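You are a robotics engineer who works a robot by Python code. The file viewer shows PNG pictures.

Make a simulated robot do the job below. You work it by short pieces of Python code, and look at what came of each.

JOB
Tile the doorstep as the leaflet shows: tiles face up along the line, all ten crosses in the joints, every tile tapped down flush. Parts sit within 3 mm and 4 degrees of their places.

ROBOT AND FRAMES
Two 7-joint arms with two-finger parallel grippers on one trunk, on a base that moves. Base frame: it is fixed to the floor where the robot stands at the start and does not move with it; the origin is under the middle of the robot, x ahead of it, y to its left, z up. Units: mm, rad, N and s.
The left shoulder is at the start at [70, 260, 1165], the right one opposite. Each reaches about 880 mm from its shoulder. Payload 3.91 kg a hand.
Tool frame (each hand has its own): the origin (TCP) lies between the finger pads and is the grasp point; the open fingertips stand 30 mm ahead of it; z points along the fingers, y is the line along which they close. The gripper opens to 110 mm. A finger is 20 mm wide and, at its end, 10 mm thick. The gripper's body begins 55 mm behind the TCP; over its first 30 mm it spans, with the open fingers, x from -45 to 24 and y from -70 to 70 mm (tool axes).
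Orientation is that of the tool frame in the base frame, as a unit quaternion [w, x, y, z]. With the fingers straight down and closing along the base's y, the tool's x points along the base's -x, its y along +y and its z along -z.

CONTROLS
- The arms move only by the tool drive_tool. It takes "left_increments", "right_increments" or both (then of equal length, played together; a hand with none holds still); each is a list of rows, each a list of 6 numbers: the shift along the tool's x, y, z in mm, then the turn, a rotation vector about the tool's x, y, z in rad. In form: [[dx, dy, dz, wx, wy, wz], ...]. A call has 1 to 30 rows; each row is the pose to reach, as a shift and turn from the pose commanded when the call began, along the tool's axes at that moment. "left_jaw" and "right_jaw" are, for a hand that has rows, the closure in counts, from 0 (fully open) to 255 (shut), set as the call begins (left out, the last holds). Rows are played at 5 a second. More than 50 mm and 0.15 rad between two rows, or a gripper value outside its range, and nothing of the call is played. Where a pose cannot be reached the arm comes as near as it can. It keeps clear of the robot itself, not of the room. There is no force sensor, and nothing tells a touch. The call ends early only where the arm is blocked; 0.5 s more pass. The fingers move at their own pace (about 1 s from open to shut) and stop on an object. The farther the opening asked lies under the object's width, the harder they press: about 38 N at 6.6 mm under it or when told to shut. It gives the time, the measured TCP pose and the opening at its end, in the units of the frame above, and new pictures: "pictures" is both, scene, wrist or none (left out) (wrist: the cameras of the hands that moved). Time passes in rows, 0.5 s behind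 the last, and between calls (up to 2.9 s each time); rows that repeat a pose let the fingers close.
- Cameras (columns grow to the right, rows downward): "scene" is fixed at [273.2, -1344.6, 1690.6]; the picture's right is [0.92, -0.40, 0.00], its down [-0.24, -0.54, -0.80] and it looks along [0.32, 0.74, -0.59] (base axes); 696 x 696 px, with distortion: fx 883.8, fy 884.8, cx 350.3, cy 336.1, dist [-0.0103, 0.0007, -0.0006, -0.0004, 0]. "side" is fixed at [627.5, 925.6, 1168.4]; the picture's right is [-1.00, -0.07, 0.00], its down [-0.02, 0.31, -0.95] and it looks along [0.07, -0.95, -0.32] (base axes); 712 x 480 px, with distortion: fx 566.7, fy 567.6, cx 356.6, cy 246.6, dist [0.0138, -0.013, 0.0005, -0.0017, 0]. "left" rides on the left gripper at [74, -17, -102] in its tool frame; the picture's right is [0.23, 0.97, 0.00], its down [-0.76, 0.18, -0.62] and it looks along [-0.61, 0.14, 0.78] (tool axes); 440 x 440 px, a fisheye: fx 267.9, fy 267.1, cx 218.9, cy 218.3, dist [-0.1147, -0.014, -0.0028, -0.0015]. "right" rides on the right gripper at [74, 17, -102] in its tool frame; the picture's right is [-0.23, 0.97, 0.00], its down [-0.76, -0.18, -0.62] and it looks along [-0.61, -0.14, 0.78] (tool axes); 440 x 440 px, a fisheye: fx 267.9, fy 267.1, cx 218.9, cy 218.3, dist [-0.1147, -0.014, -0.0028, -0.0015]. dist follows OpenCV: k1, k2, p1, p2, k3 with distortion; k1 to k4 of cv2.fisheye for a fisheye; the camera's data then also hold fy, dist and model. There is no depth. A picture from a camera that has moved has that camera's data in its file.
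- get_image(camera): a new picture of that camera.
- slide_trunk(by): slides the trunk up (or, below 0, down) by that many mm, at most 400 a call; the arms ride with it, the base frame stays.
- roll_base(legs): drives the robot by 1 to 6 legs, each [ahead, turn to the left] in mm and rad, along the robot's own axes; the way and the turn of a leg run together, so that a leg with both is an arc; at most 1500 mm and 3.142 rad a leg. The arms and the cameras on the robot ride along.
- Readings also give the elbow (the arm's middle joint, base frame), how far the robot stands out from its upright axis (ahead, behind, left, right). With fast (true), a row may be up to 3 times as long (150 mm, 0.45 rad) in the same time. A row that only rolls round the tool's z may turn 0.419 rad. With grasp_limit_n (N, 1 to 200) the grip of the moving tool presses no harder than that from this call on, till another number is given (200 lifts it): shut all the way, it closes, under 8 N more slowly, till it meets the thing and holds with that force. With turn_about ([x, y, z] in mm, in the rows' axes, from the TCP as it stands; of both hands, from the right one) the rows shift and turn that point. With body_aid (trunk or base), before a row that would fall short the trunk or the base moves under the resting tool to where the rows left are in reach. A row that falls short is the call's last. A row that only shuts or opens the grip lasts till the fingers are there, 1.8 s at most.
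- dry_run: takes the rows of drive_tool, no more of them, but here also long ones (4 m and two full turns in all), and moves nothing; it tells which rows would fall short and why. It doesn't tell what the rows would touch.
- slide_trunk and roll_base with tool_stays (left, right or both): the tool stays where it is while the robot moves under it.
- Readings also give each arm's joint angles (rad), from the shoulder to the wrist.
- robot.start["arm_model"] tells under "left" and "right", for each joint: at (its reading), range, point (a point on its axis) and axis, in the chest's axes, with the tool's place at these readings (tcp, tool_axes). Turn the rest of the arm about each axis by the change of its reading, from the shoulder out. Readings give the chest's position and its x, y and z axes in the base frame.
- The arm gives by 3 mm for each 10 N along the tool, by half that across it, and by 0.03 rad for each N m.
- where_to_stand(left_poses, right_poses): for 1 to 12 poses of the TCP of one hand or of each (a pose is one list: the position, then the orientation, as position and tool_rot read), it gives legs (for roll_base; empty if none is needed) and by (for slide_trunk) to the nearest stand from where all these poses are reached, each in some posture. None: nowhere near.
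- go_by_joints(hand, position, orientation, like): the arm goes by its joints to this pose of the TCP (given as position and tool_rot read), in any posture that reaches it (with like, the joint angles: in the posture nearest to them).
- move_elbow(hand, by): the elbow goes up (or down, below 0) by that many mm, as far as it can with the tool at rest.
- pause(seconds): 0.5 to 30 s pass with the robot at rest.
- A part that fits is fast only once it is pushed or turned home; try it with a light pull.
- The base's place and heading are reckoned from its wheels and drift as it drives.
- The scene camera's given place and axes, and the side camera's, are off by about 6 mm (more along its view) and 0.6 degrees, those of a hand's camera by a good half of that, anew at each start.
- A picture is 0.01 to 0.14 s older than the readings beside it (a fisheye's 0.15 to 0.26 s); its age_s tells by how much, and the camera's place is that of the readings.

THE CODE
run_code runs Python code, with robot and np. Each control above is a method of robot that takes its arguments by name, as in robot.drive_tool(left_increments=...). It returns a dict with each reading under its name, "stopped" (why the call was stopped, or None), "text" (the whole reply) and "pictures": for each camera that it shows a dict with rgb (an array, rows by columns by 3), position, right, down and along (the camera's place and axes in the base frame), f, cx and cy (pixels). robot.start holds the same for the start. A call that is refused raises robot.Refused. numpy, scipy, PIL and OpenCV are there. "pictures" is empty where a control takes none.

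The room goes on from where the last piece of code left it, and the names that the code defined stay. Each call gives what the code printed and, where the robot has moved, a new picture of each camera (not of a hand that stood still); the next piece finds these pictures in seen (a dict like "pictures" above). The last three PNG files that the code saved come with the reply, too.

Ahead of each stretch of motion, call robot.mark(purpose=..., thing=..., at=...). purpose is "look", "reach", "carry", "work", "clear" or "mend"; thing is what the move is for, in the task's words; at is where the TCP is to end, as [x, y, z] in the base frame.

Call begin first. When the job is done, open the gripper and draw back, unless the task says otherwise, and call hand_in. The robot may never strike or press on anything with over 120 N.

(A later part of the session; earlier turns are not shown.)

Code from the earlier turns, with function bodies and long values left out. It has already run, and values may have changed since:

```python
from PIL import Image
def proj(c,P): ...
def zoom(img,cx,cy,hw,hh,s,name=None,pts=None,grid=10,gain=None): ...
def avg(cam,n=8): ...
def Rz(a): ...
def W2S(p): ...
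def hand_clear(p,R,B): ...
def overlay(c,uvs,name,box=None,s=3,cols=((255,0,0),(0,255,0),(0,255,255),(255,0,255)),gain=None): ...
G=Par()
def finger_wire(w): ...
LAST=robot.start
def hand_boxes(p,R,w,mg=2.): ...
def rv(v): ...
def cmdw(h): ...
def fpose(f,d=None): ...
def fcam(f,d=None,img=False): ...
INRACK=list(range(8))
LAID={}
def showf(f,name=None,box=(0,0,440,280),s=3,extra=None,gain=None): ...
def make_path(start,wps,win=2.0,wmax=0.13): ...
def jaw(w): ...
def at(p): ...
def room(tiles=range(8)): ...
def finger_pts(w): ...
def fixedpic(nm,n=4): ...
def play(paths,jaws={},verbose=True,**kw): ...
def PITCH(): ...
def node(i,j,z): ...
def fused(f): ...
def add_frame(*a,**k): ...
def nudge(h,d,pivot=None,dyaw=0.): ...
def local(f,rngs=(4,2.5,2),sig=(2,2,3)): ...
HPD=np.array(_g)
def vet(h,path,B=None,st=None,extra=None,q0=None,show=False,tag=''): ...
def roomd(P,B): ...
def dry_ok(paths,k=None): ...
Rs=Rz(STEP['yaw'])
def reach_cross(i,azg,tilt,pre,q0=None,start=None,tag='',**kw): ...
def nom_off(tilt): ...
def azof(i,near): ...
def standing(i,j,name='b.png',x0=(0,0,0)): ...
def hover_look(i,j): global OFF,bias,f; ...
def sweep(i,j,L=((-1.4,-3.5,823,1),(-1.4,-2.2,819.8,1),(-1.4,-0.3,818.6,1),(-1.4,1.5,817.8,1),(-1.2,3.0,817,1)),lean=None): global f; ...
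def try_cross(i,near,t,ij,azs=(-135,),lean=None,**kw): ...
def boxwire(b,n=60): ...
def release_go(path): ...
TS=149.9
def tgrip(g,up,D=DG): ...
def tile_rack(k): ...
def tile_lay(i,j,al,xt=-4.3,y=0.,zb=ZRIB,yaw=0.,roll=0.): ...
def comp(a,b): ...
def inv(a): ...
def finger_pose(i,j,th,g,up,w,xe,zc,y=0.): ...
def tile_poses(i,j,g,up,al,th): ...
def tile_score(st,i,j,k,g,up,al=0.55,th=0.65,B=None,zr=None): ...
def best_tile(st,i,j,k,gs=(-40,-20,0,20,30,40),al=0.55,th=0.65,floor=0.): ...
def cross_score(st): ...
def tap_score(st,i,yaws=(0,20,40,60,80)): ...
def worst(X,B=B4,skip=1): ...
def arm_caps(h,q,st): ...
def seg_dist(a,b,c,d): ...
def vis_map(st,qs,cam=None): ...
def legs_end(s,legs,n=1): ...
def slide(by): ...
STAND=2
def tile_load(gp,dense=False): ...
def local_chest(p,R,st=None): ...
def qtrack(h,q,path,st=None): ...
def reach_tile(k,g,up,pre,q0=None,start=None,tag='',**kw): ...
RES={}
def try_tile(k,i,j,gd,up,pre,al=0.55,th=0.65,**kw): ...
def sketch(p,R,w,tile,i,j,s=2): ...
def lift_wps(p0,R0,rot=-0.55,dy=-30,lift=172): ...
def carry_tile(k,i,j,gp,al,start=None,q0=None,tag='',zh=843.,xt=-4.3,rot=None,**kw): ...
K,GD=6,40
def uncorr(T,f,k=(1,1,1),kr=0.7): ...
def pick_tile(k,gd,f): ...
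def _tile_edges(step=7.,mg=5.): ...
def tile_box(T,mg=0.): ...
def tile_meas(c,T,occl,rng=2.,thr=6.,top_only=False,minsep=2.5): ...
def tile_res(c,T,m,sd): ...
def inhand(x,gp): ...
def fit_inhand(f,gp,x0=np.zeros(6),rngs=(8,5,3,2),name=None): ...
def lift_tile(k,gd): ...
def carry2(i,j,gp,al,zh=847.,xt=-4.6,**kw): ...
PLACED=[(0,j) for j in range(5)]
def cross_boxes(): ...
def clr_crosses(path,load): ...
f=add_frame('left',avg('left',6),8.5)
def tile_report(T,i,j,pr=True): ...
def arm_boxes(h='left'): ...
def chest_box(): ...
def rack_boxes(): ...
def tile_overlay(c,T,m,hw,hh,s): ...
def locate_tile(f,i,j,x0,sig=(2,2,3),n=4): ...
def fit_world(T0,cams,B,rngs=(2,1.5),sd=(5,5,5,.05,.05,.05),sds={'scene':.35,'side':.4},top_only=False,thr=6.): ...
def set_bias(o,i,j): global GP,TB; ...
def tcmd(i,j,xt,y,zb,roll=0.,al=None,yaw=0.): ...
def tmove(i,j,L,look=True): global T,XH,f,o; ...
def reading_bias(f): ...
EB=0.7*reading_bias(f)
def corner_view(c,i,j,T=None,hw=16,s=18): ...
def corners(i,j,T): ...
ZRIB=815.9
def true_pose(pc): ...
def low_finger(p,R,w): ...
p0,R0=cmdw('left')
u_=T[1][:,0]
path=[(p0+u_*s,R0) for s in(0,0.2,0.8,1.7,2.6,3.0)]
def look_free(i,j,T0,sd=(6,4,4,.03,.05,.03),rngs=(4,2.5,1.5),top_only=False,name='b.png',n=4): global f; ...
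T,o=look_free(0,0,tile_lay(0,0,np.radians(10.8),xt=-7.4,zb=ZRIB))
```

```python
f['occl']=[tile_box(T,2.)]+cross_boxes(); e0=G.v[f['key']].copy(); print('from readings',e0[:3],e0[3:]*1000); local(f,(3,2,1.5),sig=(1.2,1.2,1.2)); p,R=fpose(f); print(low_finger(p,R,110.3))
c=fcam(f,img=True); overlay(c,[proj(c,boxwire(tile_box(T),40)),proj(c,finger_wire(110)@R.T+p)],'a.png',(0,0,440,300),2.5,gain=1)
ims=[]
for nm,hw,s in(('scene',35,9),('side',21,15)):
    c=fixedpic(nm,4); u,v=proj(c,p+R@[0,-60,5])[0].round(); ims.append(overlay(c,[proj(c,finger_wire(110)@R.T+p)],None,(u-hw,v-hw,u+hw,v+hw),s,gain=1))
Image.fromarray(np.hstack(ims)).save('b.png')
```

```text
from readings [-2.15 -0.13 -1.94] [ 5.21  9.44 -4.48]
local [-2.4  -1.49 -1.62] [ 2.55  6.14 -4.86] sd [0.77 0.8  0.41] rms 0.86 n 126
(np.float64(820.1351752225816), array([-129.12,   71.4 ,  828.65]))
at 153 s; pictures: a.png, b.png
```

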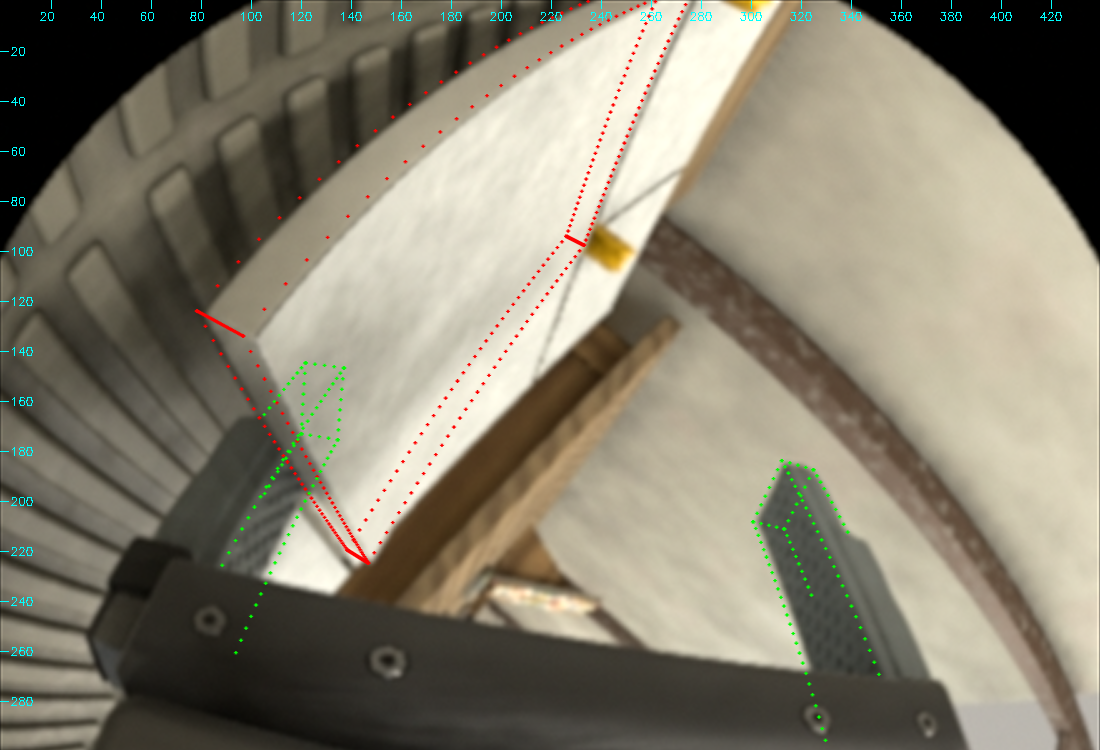

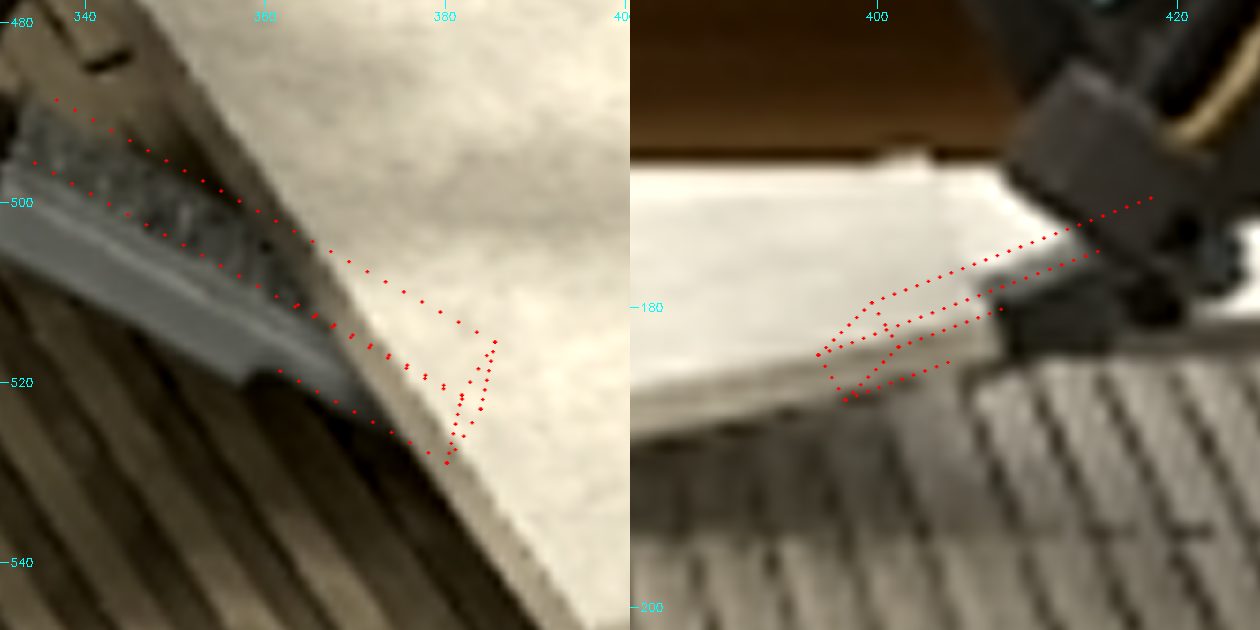

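```python
def fcmd(i,j,th,xe,zc,y,gd=None):
    p,R=finger_pose(i,j,np.radians(th),np.radians(GD if gd is None else gd),1,110,xe,zc,y); return p-EH[:3],rv(-EH[3:])@R
EH=G.v[f['key']].copy()
path=make_path(cmdw('left'),[(*fcmd(0,0,36,-140,818.8,-5),7),(*fcmd(0,0,42,-157,818.2,-4),7),(*fcmd(0,0,42,-163.5,818.2,-4),6)],win=1.5)
vet('left',path,extra=finger_pts(110)); print([tuple(np.round([a,b[0]],1)) for a,b in [low_finger(*true_pose(x),110) for x in path]]); dry_ok({'left':path})
robot.mark(purpose='carry',thing='tile',at=at(path[-1][0])); r=play({'left':path})
T,o=look_free(0,0,tile_lay(0,0,0.,xt=-8.8,zb=815.3),sd=(6,4,2,.01,.02,.03))
```

```text
left 6 rows: joint margin 0.58@0, chest 44@0, arm-room 99@0, hand-room 39@0, load-room -1@4, miss 0.0 mm 0.000 rad end q [-0.03  0.2  -1.27  1.67  0.59 -0.47 -0.96] max dq 0.05
[(np.float64(819.8), np.float64(-131.9)), (np.float64(818.9), np.float64(-139.9)), (np.float64(818.4), np.float64(-149.2)), (np.float64(818.2), np.float64(-157.1)), (np.float64(818.2), np.float64(-162.0)), (np.float64(818.2), np.float64(-163.5))]
dry: every row is in reach
left t 155.0 err [-2.46  0.31 -1.37] mrad [2.18 3.18 4.86] w 110.2 q [-0.037, 0.194, -1.269, 1.672, 0.592, -0.471, -0.965] chest z 1417.5
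rms 0.47 [87, 83]
far top edge x (right,left) [-8.21 -8.14] y 0.04 far bottom z [812.92 812.96] yaw -0.5 roll 0.3 mrad, tilt 0.0 deg
at 155 s; pictures: scene, left, side, b.png
```

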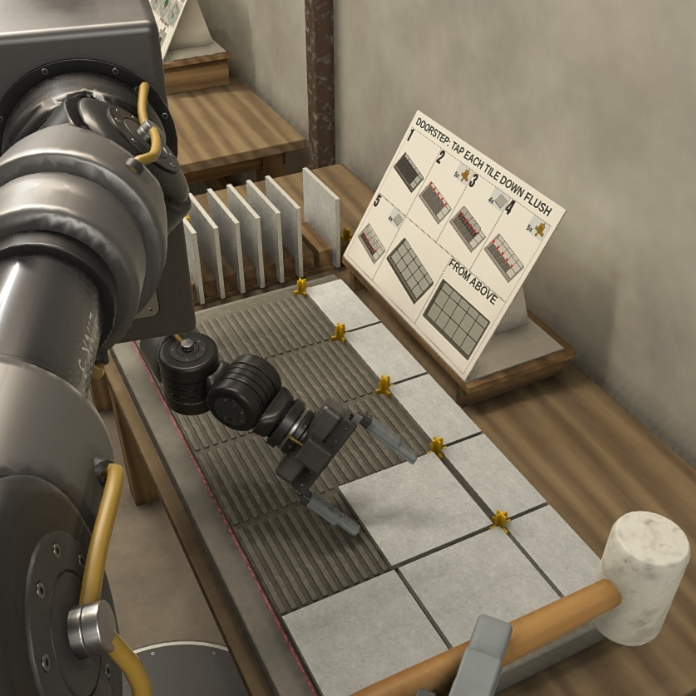

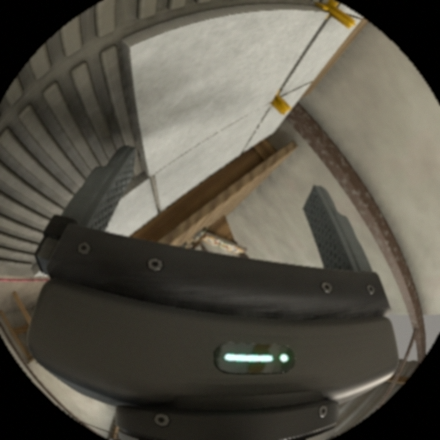

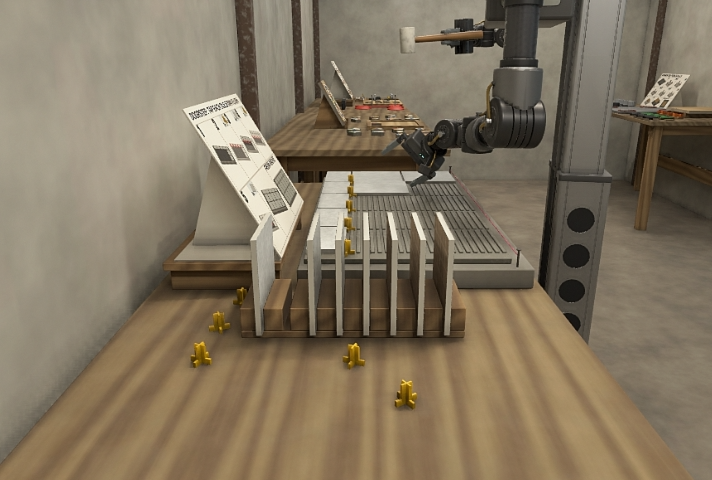

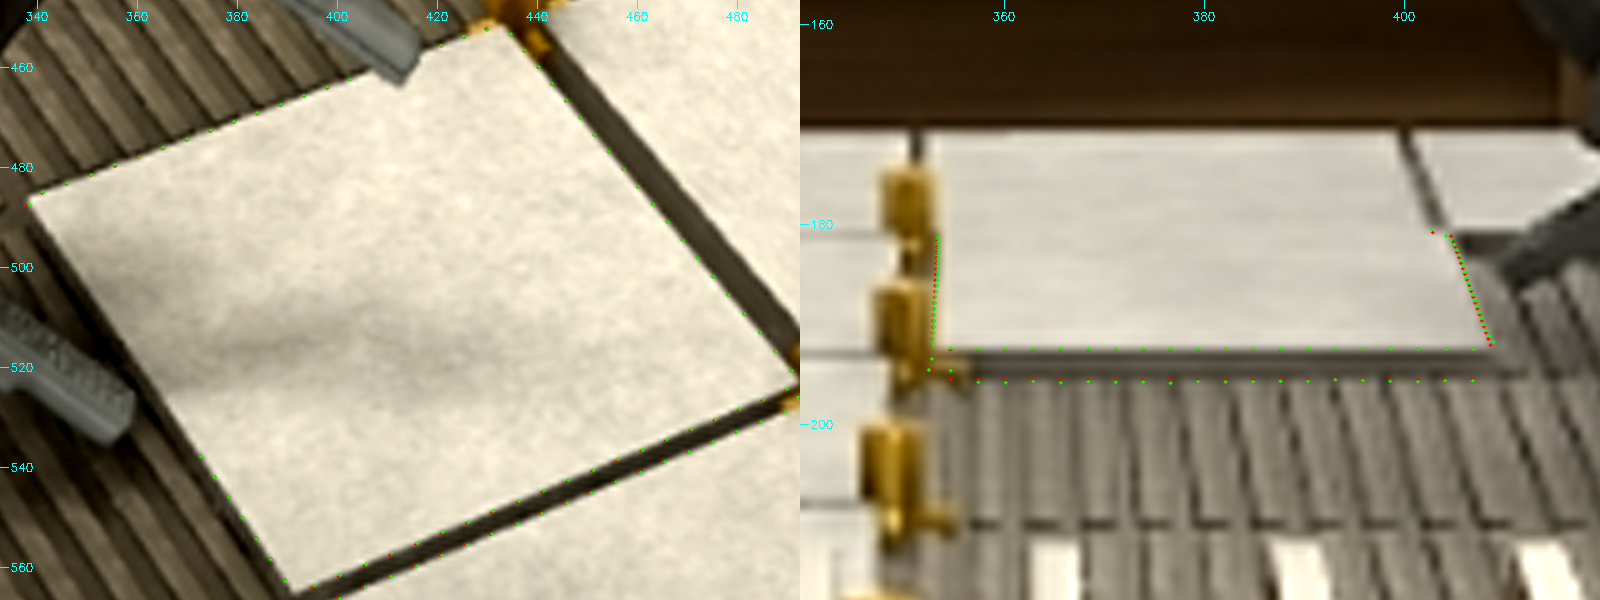

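```python
f['occl']=[tile_box(T,1.)]+cross_boxes(); local(f,(3,2,1.5),sig=(1.2,1.2,1.2)); p,R=fpose(f); print(low_finger(p,R,110.3))
c=fcam(f,img=True); c['rgb']=avg('left',10)['rgb']; c.pop('g'); overlay(c,[proj(c,boxwire(tile_box(T),40))],'a.png',(70,0,370,230),4.5,gain=1)
sd=fixedpic('side',10); zoom(sd['rgb'],375,188,50,14,16,'b.png',gain=1)
ch=dict(c); T2,ms,Q=fit_world(T,{'left':ch},hand_boxes(p,R,110,2.)+cross_boxes(),(4,2.5,2),(2,2,2,.01,.01,.01)); tile_report(T2,0,0); print(Q.rms,Q.sd['x'])
```

```text
local [-3.06 -1.21 -1.22] [2.09 3.34 2.47] sd [0.29 0.6  0.23] rms 0.85 n 185
(np.float64(818.4394868921979), array([-163.98,   73.79,  825.89]))
far top edge x (right,left) [-8.01 -8.68] y -0.33 far bottom z [813.18 814.24] yaw 4.4 roll 7.1 mrad, tilt -0.2 deg
0.563762455297806 [0.15 0.26 0.18 0.   0.   0.  ]
at 155 s; pictures: a.png, b.png
```

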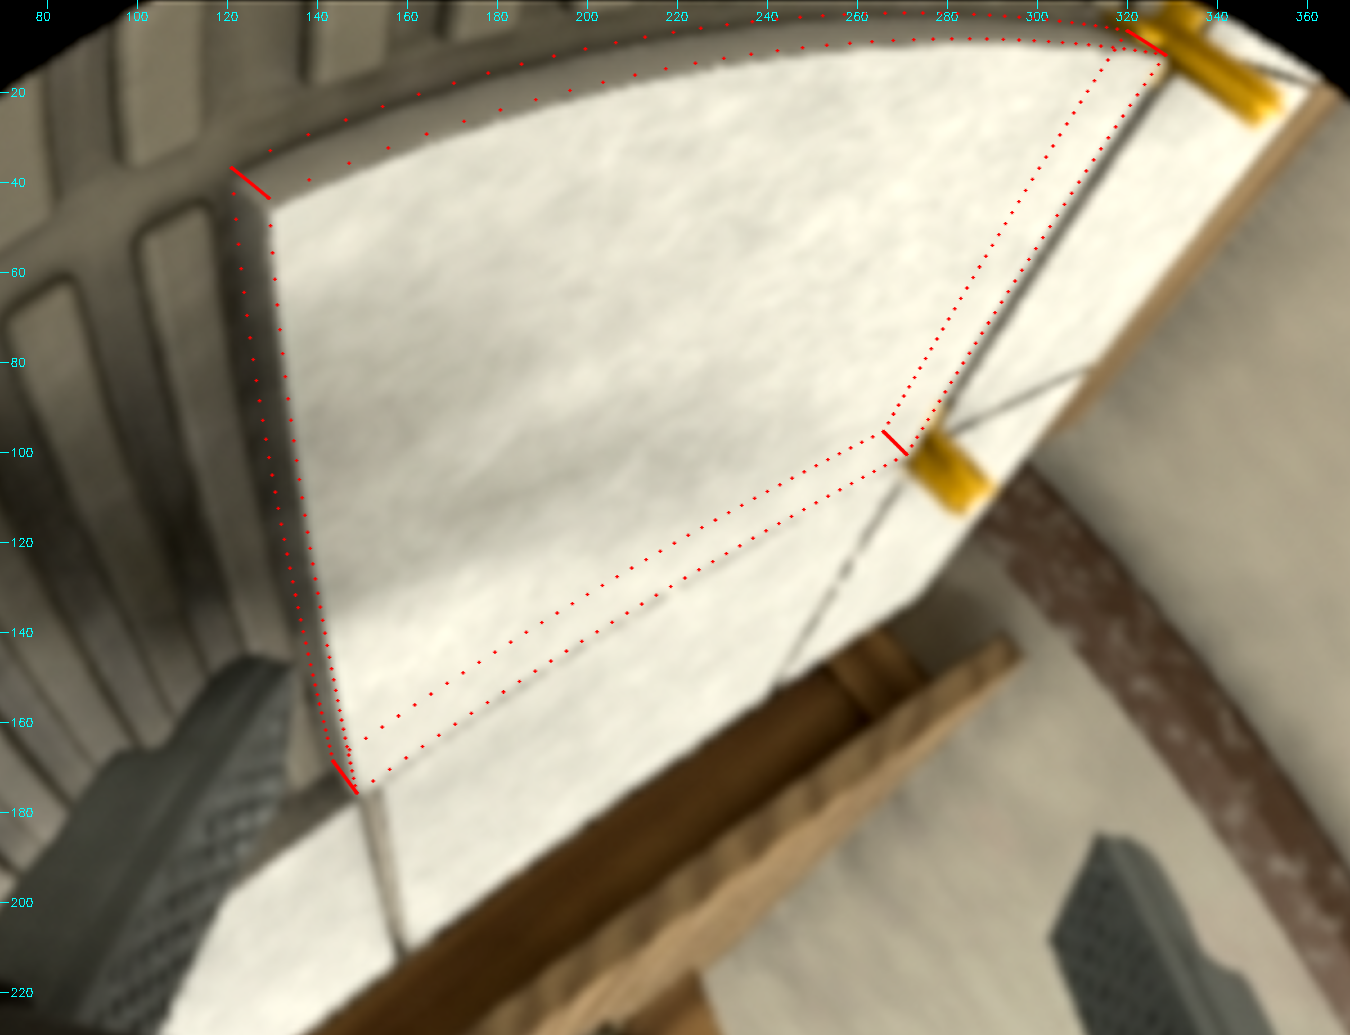

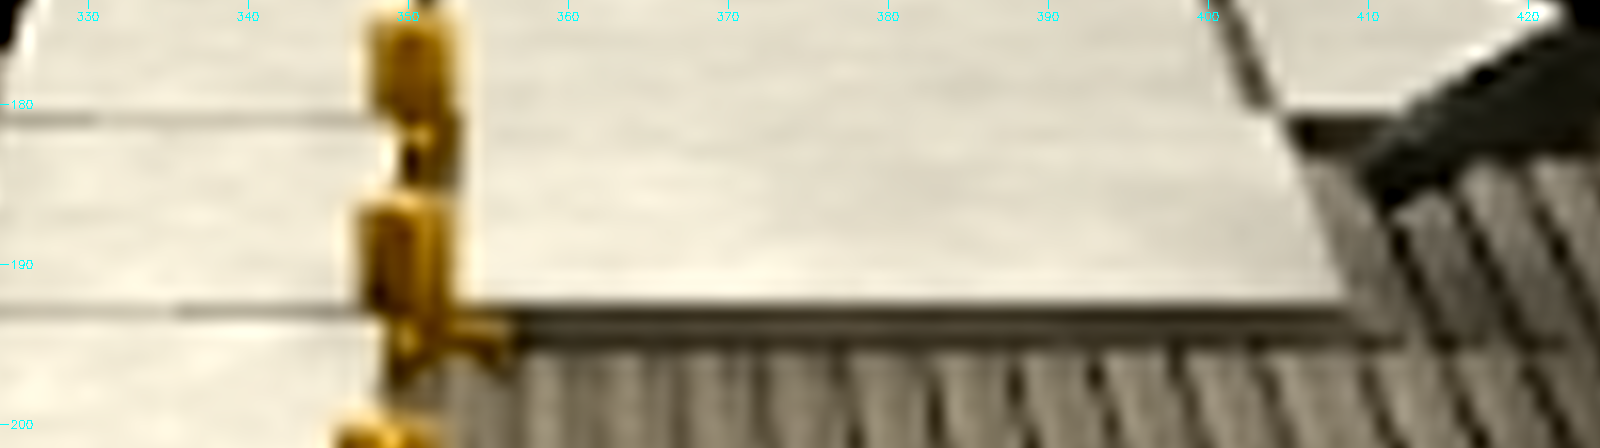

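```python
EH=G.v[f['key']].copy()
def push_x(th,zc,xnear,ztop=821.7):
    "xe at which the fingertip's end face meets a tile whose near top edge is at xnear"
    return xnear+max(0,zc+10*np.cos(np.radians(th))-ztop)*np.tan(np.radians(th))
xe=push_x(42,817.3,-2.3-TS)+1.6; print(xe)
path=make_path(cmdw('left'),[(*fcmd(0,0,42,-157,817.3,-1),6),(*fcmd(0,0,42,xe,817.3,-1),3.5)],win=1.2)
robot.mark(purpose='work',thing='tile',at=at(path[-1][0])); r=play({'left':path})
T,o=look_free(0,0,tile_lay(0,0,0.,xt=-3.5,zb=813.4),sd=(6,2,1,.005,.005,.03))
f['occl']=[tile_box(T,1.)]+cross_boxes(); local(f,(3,2,1.5),sig=(1.2,1.2,1.2)); p,R=fpose(f); print(low_finger(p,R,110.3)); corners(0,0,T)
```

```text
-147.870471731322
left t 156.3 err [-3.06  1.12 -0.27] mrad [-1.41  4.11  1.03] w 110.2 q [-0.007, 0.211, -1.25, 1.67, 0.538, -0.485, -0.922] chest z 1417.6
rms 0.55 [82, 63]
far top edge x (right,left) [-2.7  -3.57] y 0.43 far bottom z [812.98 812.93] yaw 5.8 roll -0.3 mrad, tilt 0.1 deg
local [-6.43 -2.2  -1.42] [-0.99  5.02 -0.99] sd [0.28 0.63 0.25] rms 0.86 n 164
(np.float64(817.0696697880333), array([-151.56,   75.73,  824.49]))
at 156 s; pictures: scene, left, side, b.png, c.png
```

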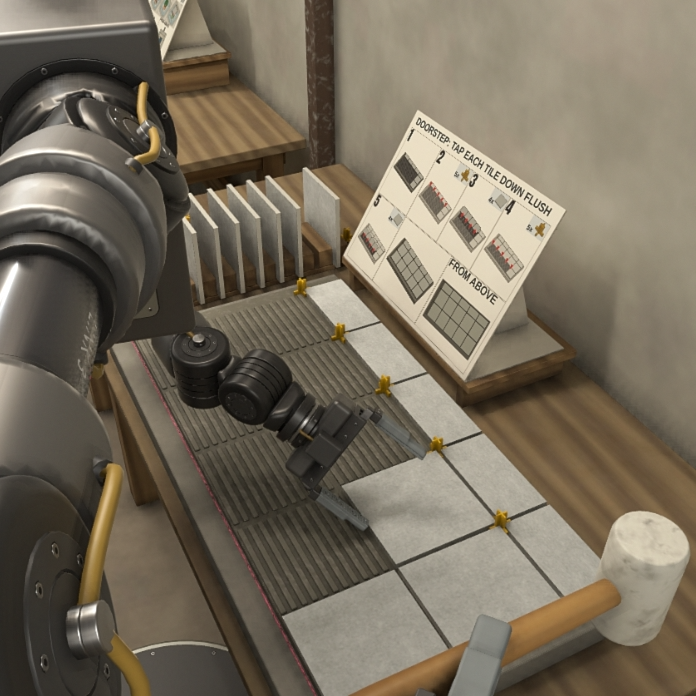

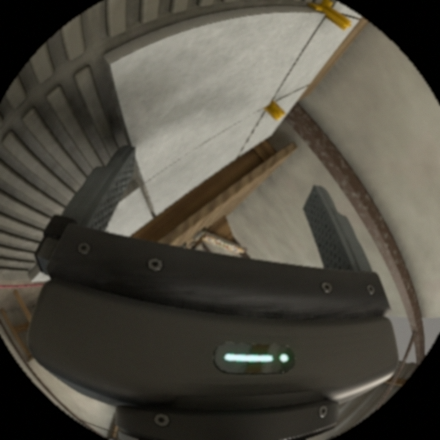

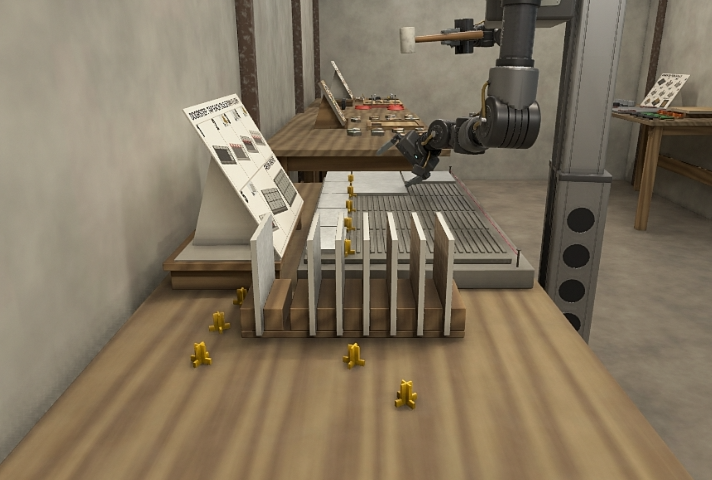

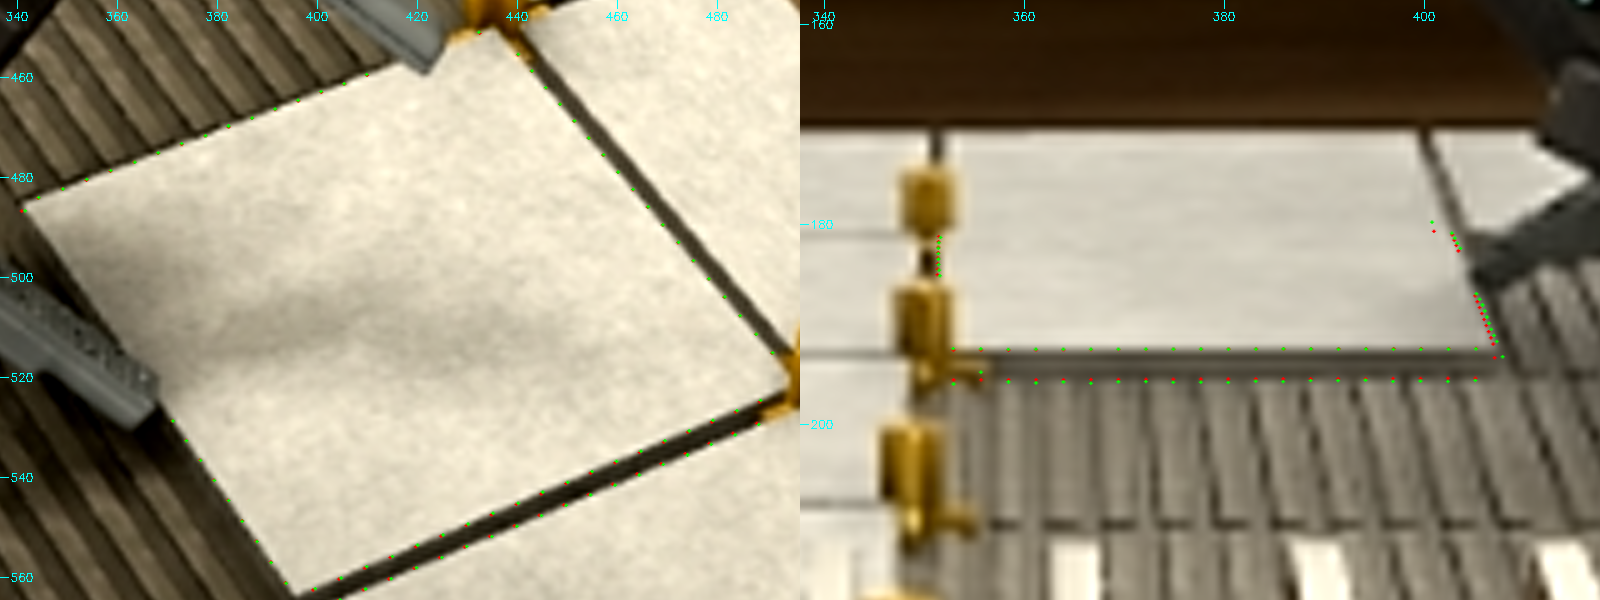

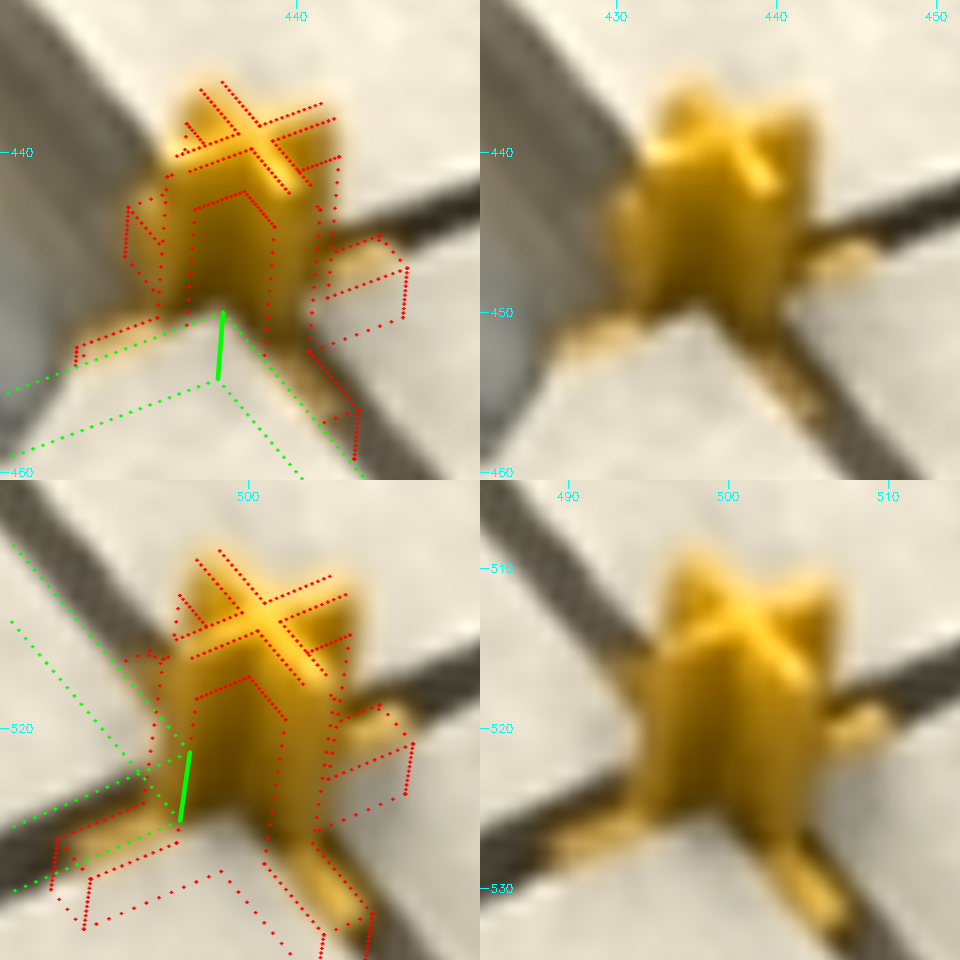

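```python
path=[nudge('left',[0.8,0.5,0]),nudge('left',[1.6,1.0,0])]
robot.mark(purpose='work',thing='tile',at=at(path[-1][0])); r=play({'left':path})
T,o=look_free(0,0,T,sd=(2,2,1,.005,.005,.03),rngs=(2,1.5),n=8)
```

```text
left t 156.9 err [-5.18  0.08 -0.37] mrad [-2.64  5.33  0.05] w 109.7 q [-0.003, 0.213, -1.248, 1.672, 0.532, -0.485, -0.916] chest z 1417.6
rms 0.62 [83, 62]
far top edge x (right,left) [-1.77 -2.28] y 0.23 far bottom z [813.03 812.91] yaw 3.4 roll -0.8 mrad, tilt 0.1 deg
at 157 s; pictures: scene, side, b.png
```

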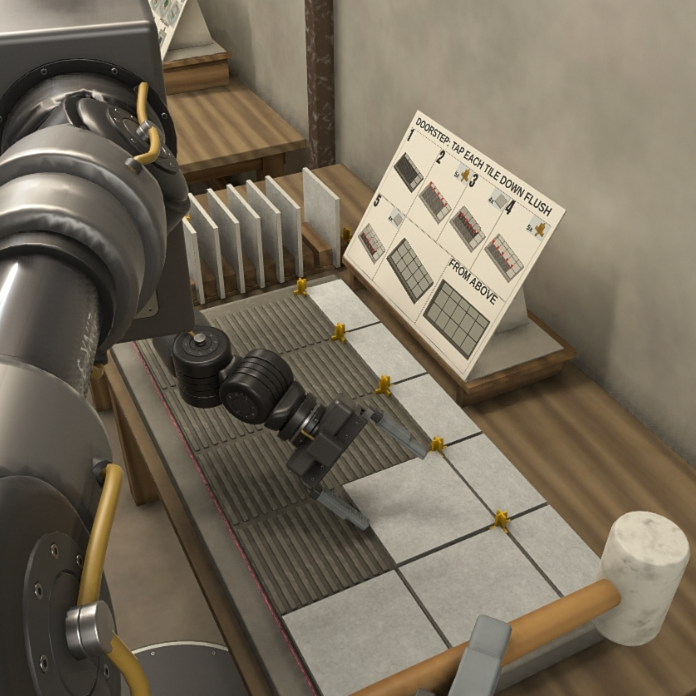

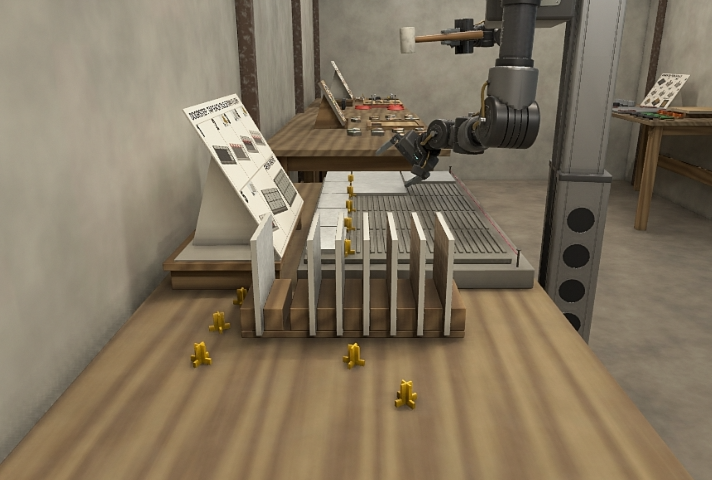

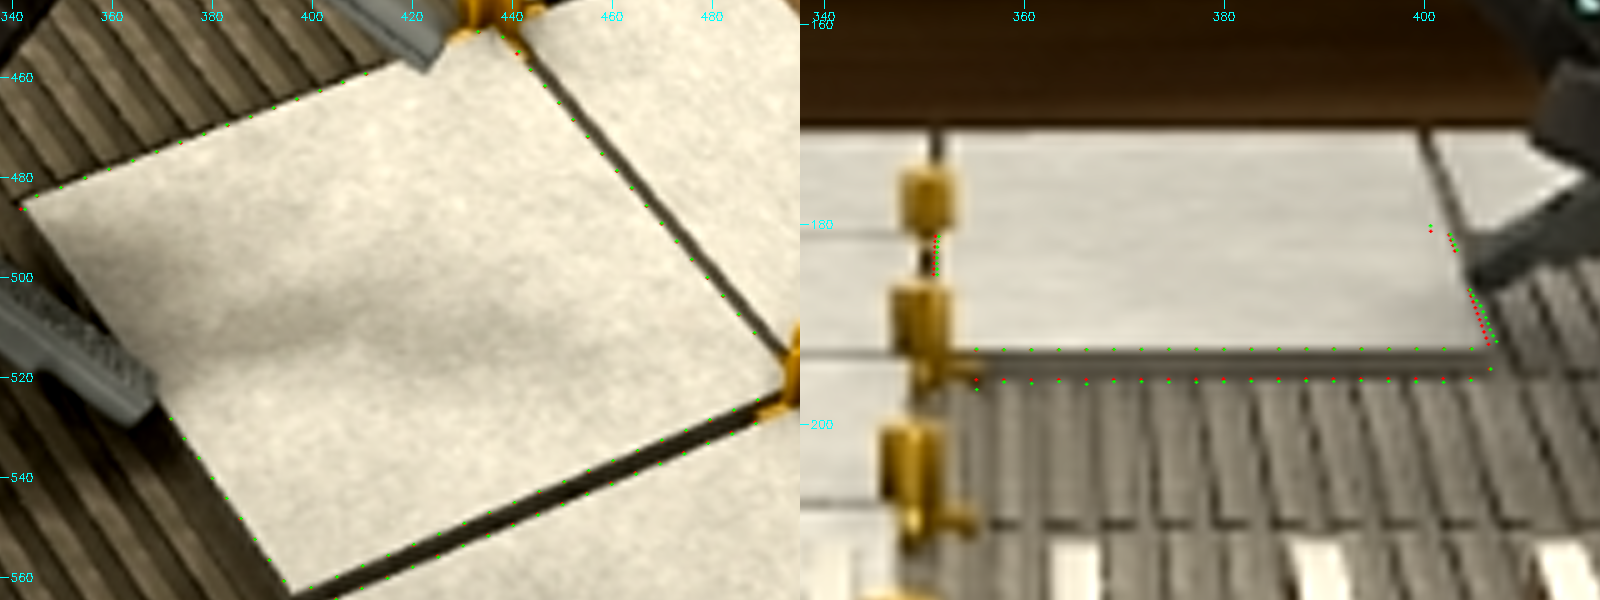

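```python
LAID[(0,0)]=T
def back_off(d=(-16,0,26)):
    p0,R0=cmdw('left'); return make_path((p0,R0),[(p0+Rs@[d[0]*0.45,0,2],R0,10),(p0+Rs@np.array(d,float),R0,25)],win=1.2)
def try_tile(k,i,j,gd,up=1,al=0.55,th=0.73,start=None,q0=None,**kw):
    g=np.radians(gd); gp=tgrip(g,up); path,Q,pg,Rg=reach_tile(k,g,up,[],tag='tile %d g%d reach '%(k,gd),start=start,q0=q0,**kw); RES[k,gd,up]=(path,Q)
    if path is None: return
    qg=qtrack('left',Q[-1],make_path(path[-1],[(pg,Rg,20)]))[0][-1]; print('    hand at grip %.0f'%hand_clear(pg,Rg,room(INRACK)))
    path2,Q2=carry_tile(k,i,j,gp,al,start=(pg,Rg),q0=qg,tag='    carry ')
    if path2 is None: return
    P=tile_poses(i,j,g,up,al,th); vet('left',make_path(path2[-1],[(*P[1],15),(*P[2],15)]),q0=Q2[-1],tag='    lay ',B=room([t for t in INRACK if t!=k]))
bo=back_off(); qb=qtrack('left',LAST['left_joint angles'],bo)[0][-1]; RES={}
for k,gd in((5,30),(4,30),(5,22)): try_tile(k,0,1,gd,start=bo[-1],q0=qb)
```

```text
tile 5 g30 reach cost 0.38 left 28 rows: joint margin 0.01@25, chest 51@0, arm-room 134@27, hand-room 67@2, load-room 21@27, miss 0.0 mm 0.000 rad end q [ 0.18  0.67 -0.15  1.36  1.46 -1.75  0.31] max dq 0.09
    hand at grip 33
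    carry cost 0.46 left 36 rows: joint margin 0.01@10, chest -19@22, arm-room 119@0, hand-room 37@0, load-room -15@1, miss 119.1 mm 0.426 rad end q [-0.35 -0.23 -0.52  2.51  1.33 -1.32 -2.74] max dq 0.84
      twist share 0.34, tile-room after the slot 22
    lay left 6 rows: joint margin 0.01@0, chest -17@5, arm-room 212@0, hand-room 48@3, load-room 99@0, miss 138.4 mm 0.362 rad end q [-0.44 -0.22 -0.52  2.51  1.33 -1.34 -2.74] max dq 0.05
tile 4 g30 reach cost 0.38 left 28 rows: joint margin 0.08@27, chest 51@0, arm-room 130@27, hand-room 67@2, load-room 21@27, miss 0.0 mm 0.000 rad end q [ 0.01  0.73 -0.13  1.54  1.38 -1.8   0.47] max dq 0.08
    hand at grip 33
    carry cost 0.42 left 36 rows: joint margin 0.01@11, chest -31@26, arm-room 112@0, hand-room 37@0, load-room -15@1, miss 119.7 mm 0.344 rad end q [-0.31 -0.24 -0.53  2.49  1.41 -1.33 -2.82] max dq 0.70
      twist share 0.34, tile-room after the slot 22
    lay left 6 rows: joint margin 0.02@0, chest -21@5, arm-room 205@0, hand-room 48@3, load-room 99@0, miss 137.0 mm 0.383 rad end q [-0.4  -0.24 -0.67  2.37  1.41 -1.16 -2.82] max dq 0.20
tile 5 g22 reach cost 0.40 left 29 rows: joint margin 0.12@25, chest 51@0, arm-room 137@0, hand-room 68@1, load-room 22@28, miss 0.0 mm 0.000 rad end q [ 0.17  0.61  0.07  1.38  1.28 -1.78  0.29] max dq 0.08
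    hand at grip 41
    carry cost 0.51 left 35 rows: joint margin 0.02@26, chest -38@28, arm-room 122@0, hand-room 45@0, load-room -15@1, miss 71.9 mm 0.286 rad end q [-0.51  0.17 -0.72  1.99  0.54 -0.33 -1.51] max dq 1.15
      twist share 0.31, tile-room after the slot 22
    lay left 6 rows: joint margin 0.54@0, chest 45@5, arm-room 126@2, hand-room 53@3, load-room 99@0, miss 0.0 mm 0.000 rad end q [-0.49  0.16 -0.71  1.94  0.49 -0.48 -1.41] max dq 0.08
at 157 s; pictures: none, as the robot has not moved
```

```python
QRACK=np.array([1.36,1.05,-2.15,1.35,-1.1,-0.4,-2.5])
for k,gd in((5,30),(4,30),(5,22)): try_tile(k,0,1,gd,start=bo[-1],q0=qb,qg=QRACK,ntry=1)
```

```text
tile 5 g30 reach cost 0.52 left 30 rows: joint margin 0.23@27, chest 53@0, arm-room 120@6, hand-room 51@7, load-room 20@25, miss 0.0 mm 0.000 rad end q [ 1.23  1.18 -1.89  1.43 -1.18 -0.51 -2.61] max dq 0.11
    hand at grip 33
    carry cost 0.69 left 34 rows: joint margin 0.03@6, chest 97@33, arm-room 121@0, hand-room 37@0, load-room -15@1, miss 0.0 mm 0.000 rad end q [-0.07  0.5  -1.41  1.96  0.97 -0.41 -1.16] max dq 0.19
      twist share 0.51, tile-room after the slot 15
    lay left 6 rows: joint margin 0.50@0, chest 96@2, arm-room 119@2, hand-room 48@3, load-room 99@0, miss 0.0 mm 0.000 rad end q [-0.05  0.51 -1.4   1.91  0.85 -0.53 -0.96] max dq 0.07
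tile 4 g30 reach cost 0.53 left 31 rows: joint margin 0.20@28, chest 52@0, arm-room 129@6, hand-room 56@8, load-room 20@25, miss 0.0 mm 0.000 rad end q [ 1.15  1.26 -1.82  1.58 -1.21 -0.58 -2.56] max dq 0.11
    hand at grip 33
    carry cost 0.77 left 34 rows: joint margin 0.04@6, chest 98@33, arm-room 122@0, hand-room 37@0, load-room -15@0, miss 0.0 mm 0.000 rad end q [-0.02  0.51 -1.49  1.95  1.04 -0.43 -1.14] max dq 0.17
      twist share 0.50, tile-room after the slot 17
    lay left 6 rows: joint margin 0.43@0, chest 97@2, arm-room 119@2, hand-room 48@3, load-room 99@0, miss 0.0 mm 0.000 rad end q [ 0.    0.52 -1.49  1.91  0.91 -0.55 -0.94] max dq 0.06
tile 5 g22 reach cost 0.50 left 30 rows: joint margin 0.27@29, chest 53@0, arm-room 125@5, hand-room 54@7, load-room 22@29, miss 0.0 mm 0.000 rad end q [ 1.22  1.24 -1.83  1.42 -1.12 -0.38 -2.73] max dq 0.10
    hand at grip 41
    carry cost 0.73 left 34 rows: joint margin 0.05@6, chest 81@31, arm-room 133@0, hand-room 45@0, load-room -15@0, miss 0.0 mm 0.000 rad end q [-0.08  0.4  -1.44  1.94  1.19 -0.47 -1.32] max dq 0.19
      twist share 0.50, tile-room after the slot 22
    lay left 6 rows: joint margin 0.28@0, chest 81@2, arm-room 126@2, hand-room 53@3, load-room 99@0, miss 0.0 mm 0.000 rad end q [-0.06  0.41 -1.43  1.9   1.08 -0.62 -1.15] max dq 0.07
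at 157 s; pictures: none, as the robot has not moved
```

```python
def go_rack(k,gd,bo=None,**kw):
    global f
    if bo is not None:
        robot.mark(purpose='clear',thing='tile',at=at(bo[-1][0])); play({'left':bo},verbose=False)
    path,Q,pg,Rg=reach_tile(k,np.radians(gd),1,[],qg=QRACK,ntry=1,**kw); dry_ok({'left':path}); assert clr_crosses(path,np.vstack([finger_pts(110),HPD])).min()>15
    robot.mark(purpose='reach',thing='tile',at=at(path[-1][0])); r=play({'left':path},{'left':jaw(25)})
    f=add_frame('left',avg('left',6),LAST['left_grip_width']); local(f,(5,3,2)); p,R=fpose(f); showf(f,'a.png',(0,0,440,300),2,extra=finger_wire(f['w'])@R.T+p)
def look_laid(i,j,T0=None,name='b.png',n=8,occl=None):
    cs={nm:fixedpic(nm,n) for nm in('scene','side')}; B=cross_boxes()+arm_boxes()[1:]+arm_boxes('right')+[chest_box()]+rack_boxes()+hand_boxes(*cmdw('left'),LAST['left_grip_width'],4.)+(occl or [])
    T,ms,Q=fit_world(T0 or LAID[i,j],cs,B,(2,1.5),(2,2,1,.005,.005,.03),top_only=True); print('rms %.2f'%Q.rms,[int(m[0].sum()) for m in ms.values()])
    if name: Image.fromarray(np.hstack([tile_overlay(cs['scene'],T,ms['scene'],80,60,5),tile_overlay(cs['side'],T,ms['side'],40,30,10)])).save(name)
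    tile_report(T,i,j); return T
K,GD=5,30; go_rack(K,GD,bo); LAID[0,0]=look_laid(0,0)
```

```text
cost 0.52 left 30 rows: joint margin 0.21@27, chest 52@0, arm-room 126@5, hand-room 55@7, load-room 21@29, miss 0.0 mm 0.000 rad end q [ 1.21  1.18 -1.85  1.43 -1.19 -0.52 -2.62] max dq 0.10
dry: every row is in reach
Traceback (most recent call last):
  File "code151", line 13, in <module>
    K,GD=5,30; go_rack(K,GD,bo); LAID[0,0]=look_laid(0,0)
               ~~~~~~~^^^^^^^^^
  File "code151", line 5, in go_rack
    path,Q,pg,Rg=reach_tile(k,np.radians(gd),1,[],qg=QRACK,ntry=1,**kw); dry_ok({'left':path}); assert clr_crosses(path,np.vstack([finger_pts(110),HPD])).min()>15
                                                                                                       ^^^^^^^^^^^^^^^^^^^^^^^^^^^^^^^^^^^^^^^^^^^^^^^^^^^^^^^^^^^
AssertionError
at 158 s; pictures: scene, left, side
```

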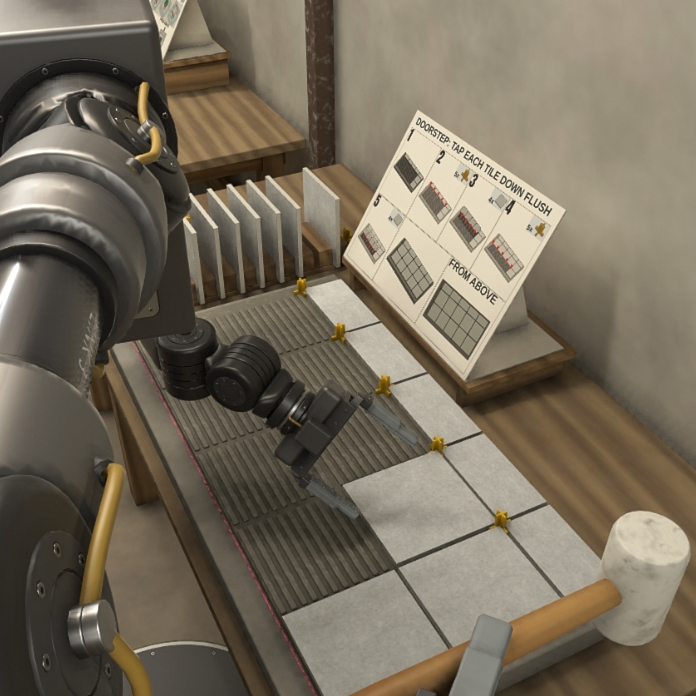

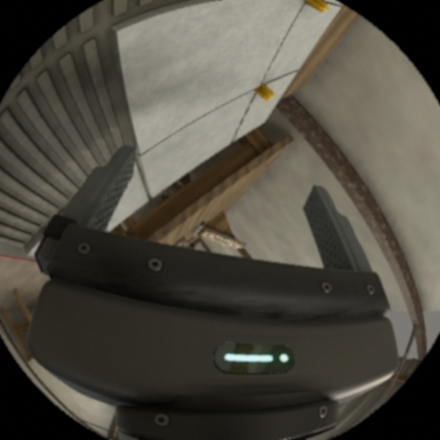

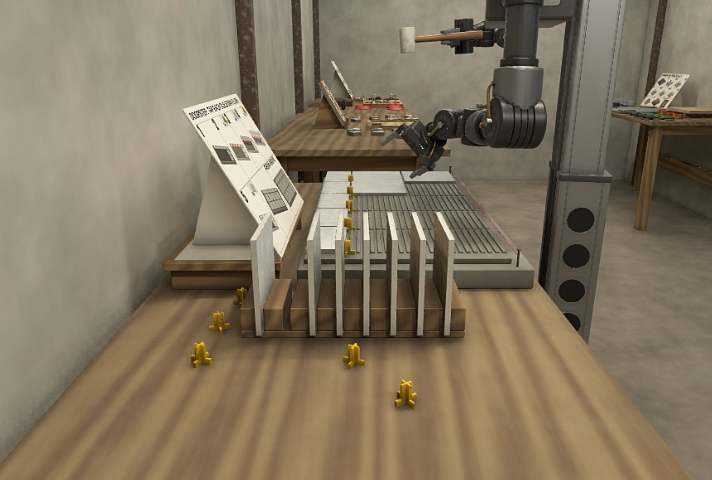

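```python
def cross_lines():
    out=[]
    for i in(0,1):
        js=[j for a,j in PLACED if a==i]
        if js: out.append((node(i,(min(js)+max(js))/2,739),Rs,np.array([8,PITCH()*(max(js)-min(js))/2+8,100])))
    return out
def go_rack(k,gd,bo=None,**kw):
    global f
    if bo is not None:
        robot.mark(purpose='clear',thing='tile',at=at(bo[-1][0])); play({'left':bo},verbose=False)
    w0=LAST['left_grip_width']; path,Q,pg,Rg=reach_tile(k,np.radians(gd),1,[],qg=QRACK,ntry=1,extraB=cross_lines(),**kw); dry_ok({'left':path})
    W=[max(25,w0-22*max(0,n-2)) for n in range(len(path))]; cc=[roomd(np.vstack([finger_pts(w),HPD])@R.T+p,cross_boxes()+room(INRACK)).min() for w,(p,R) in zip(W,path)]; print(np.round(cc)); assert min(cc)>14
    robot.mark(purpose='reach',thing='tile',at=at(path[-1][0])); r=play({'left':path},{'left':jaw(25)})
    f=add_frame('left',avg('left',6),LAST['left_grip_width']); local(f,(5,3,2)); p,R=fpose(f); showf(f,'a.png',(0,0,440,300),2,extra=finger_wire(f['w'])@R.T+p)
go_rack(K,GD); LAID[0,0]=look_laid(0,0)
```

```text
cost 0.54 left 30 rows: joint margin 0.22@27, chest 53@0, arm-room 122@5, hand-room 57@7, load-room 20@25, miss 0.0 mm 0.000 rad end q [ 1.21  1.18 -1.86  1.43 -1.19 -0.52 -2.62] max dq 0.10
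dry: every row is in reach
[23. 20. 17. 24. 33. 41. 48. 48. 48. 48. 50. 51. 49. 38. 40. 40. 50. 49. 46. 44. 48. 49. 53. 60. 24. 20. 38. 39. 26. 20.]
left t 165.0 err [-0.53  0.3  -1.  ] mrad [ 3.73  1.45 -0.68] w 25.1 q [1.199, 1.18, -1.847, 1.426, -1.189, -0.524, -2.628] chest z 1418.3
local [ 0.9   0.88 -0.76] [ 3.91  0.47 -3.19] sd [0.09 0.28 0.1 ] rms 0.32 n 184
rms 0.45 [68, 40]
far top edge x (right,left) [-1.93 -2.43] y 0.19 far bottom z [813.77 813.46] yaw 3.3 roll -2.1 mrad, tilt 0.1 deg
at 165 s; pictures: scene, left, side, a.png, b.png
```

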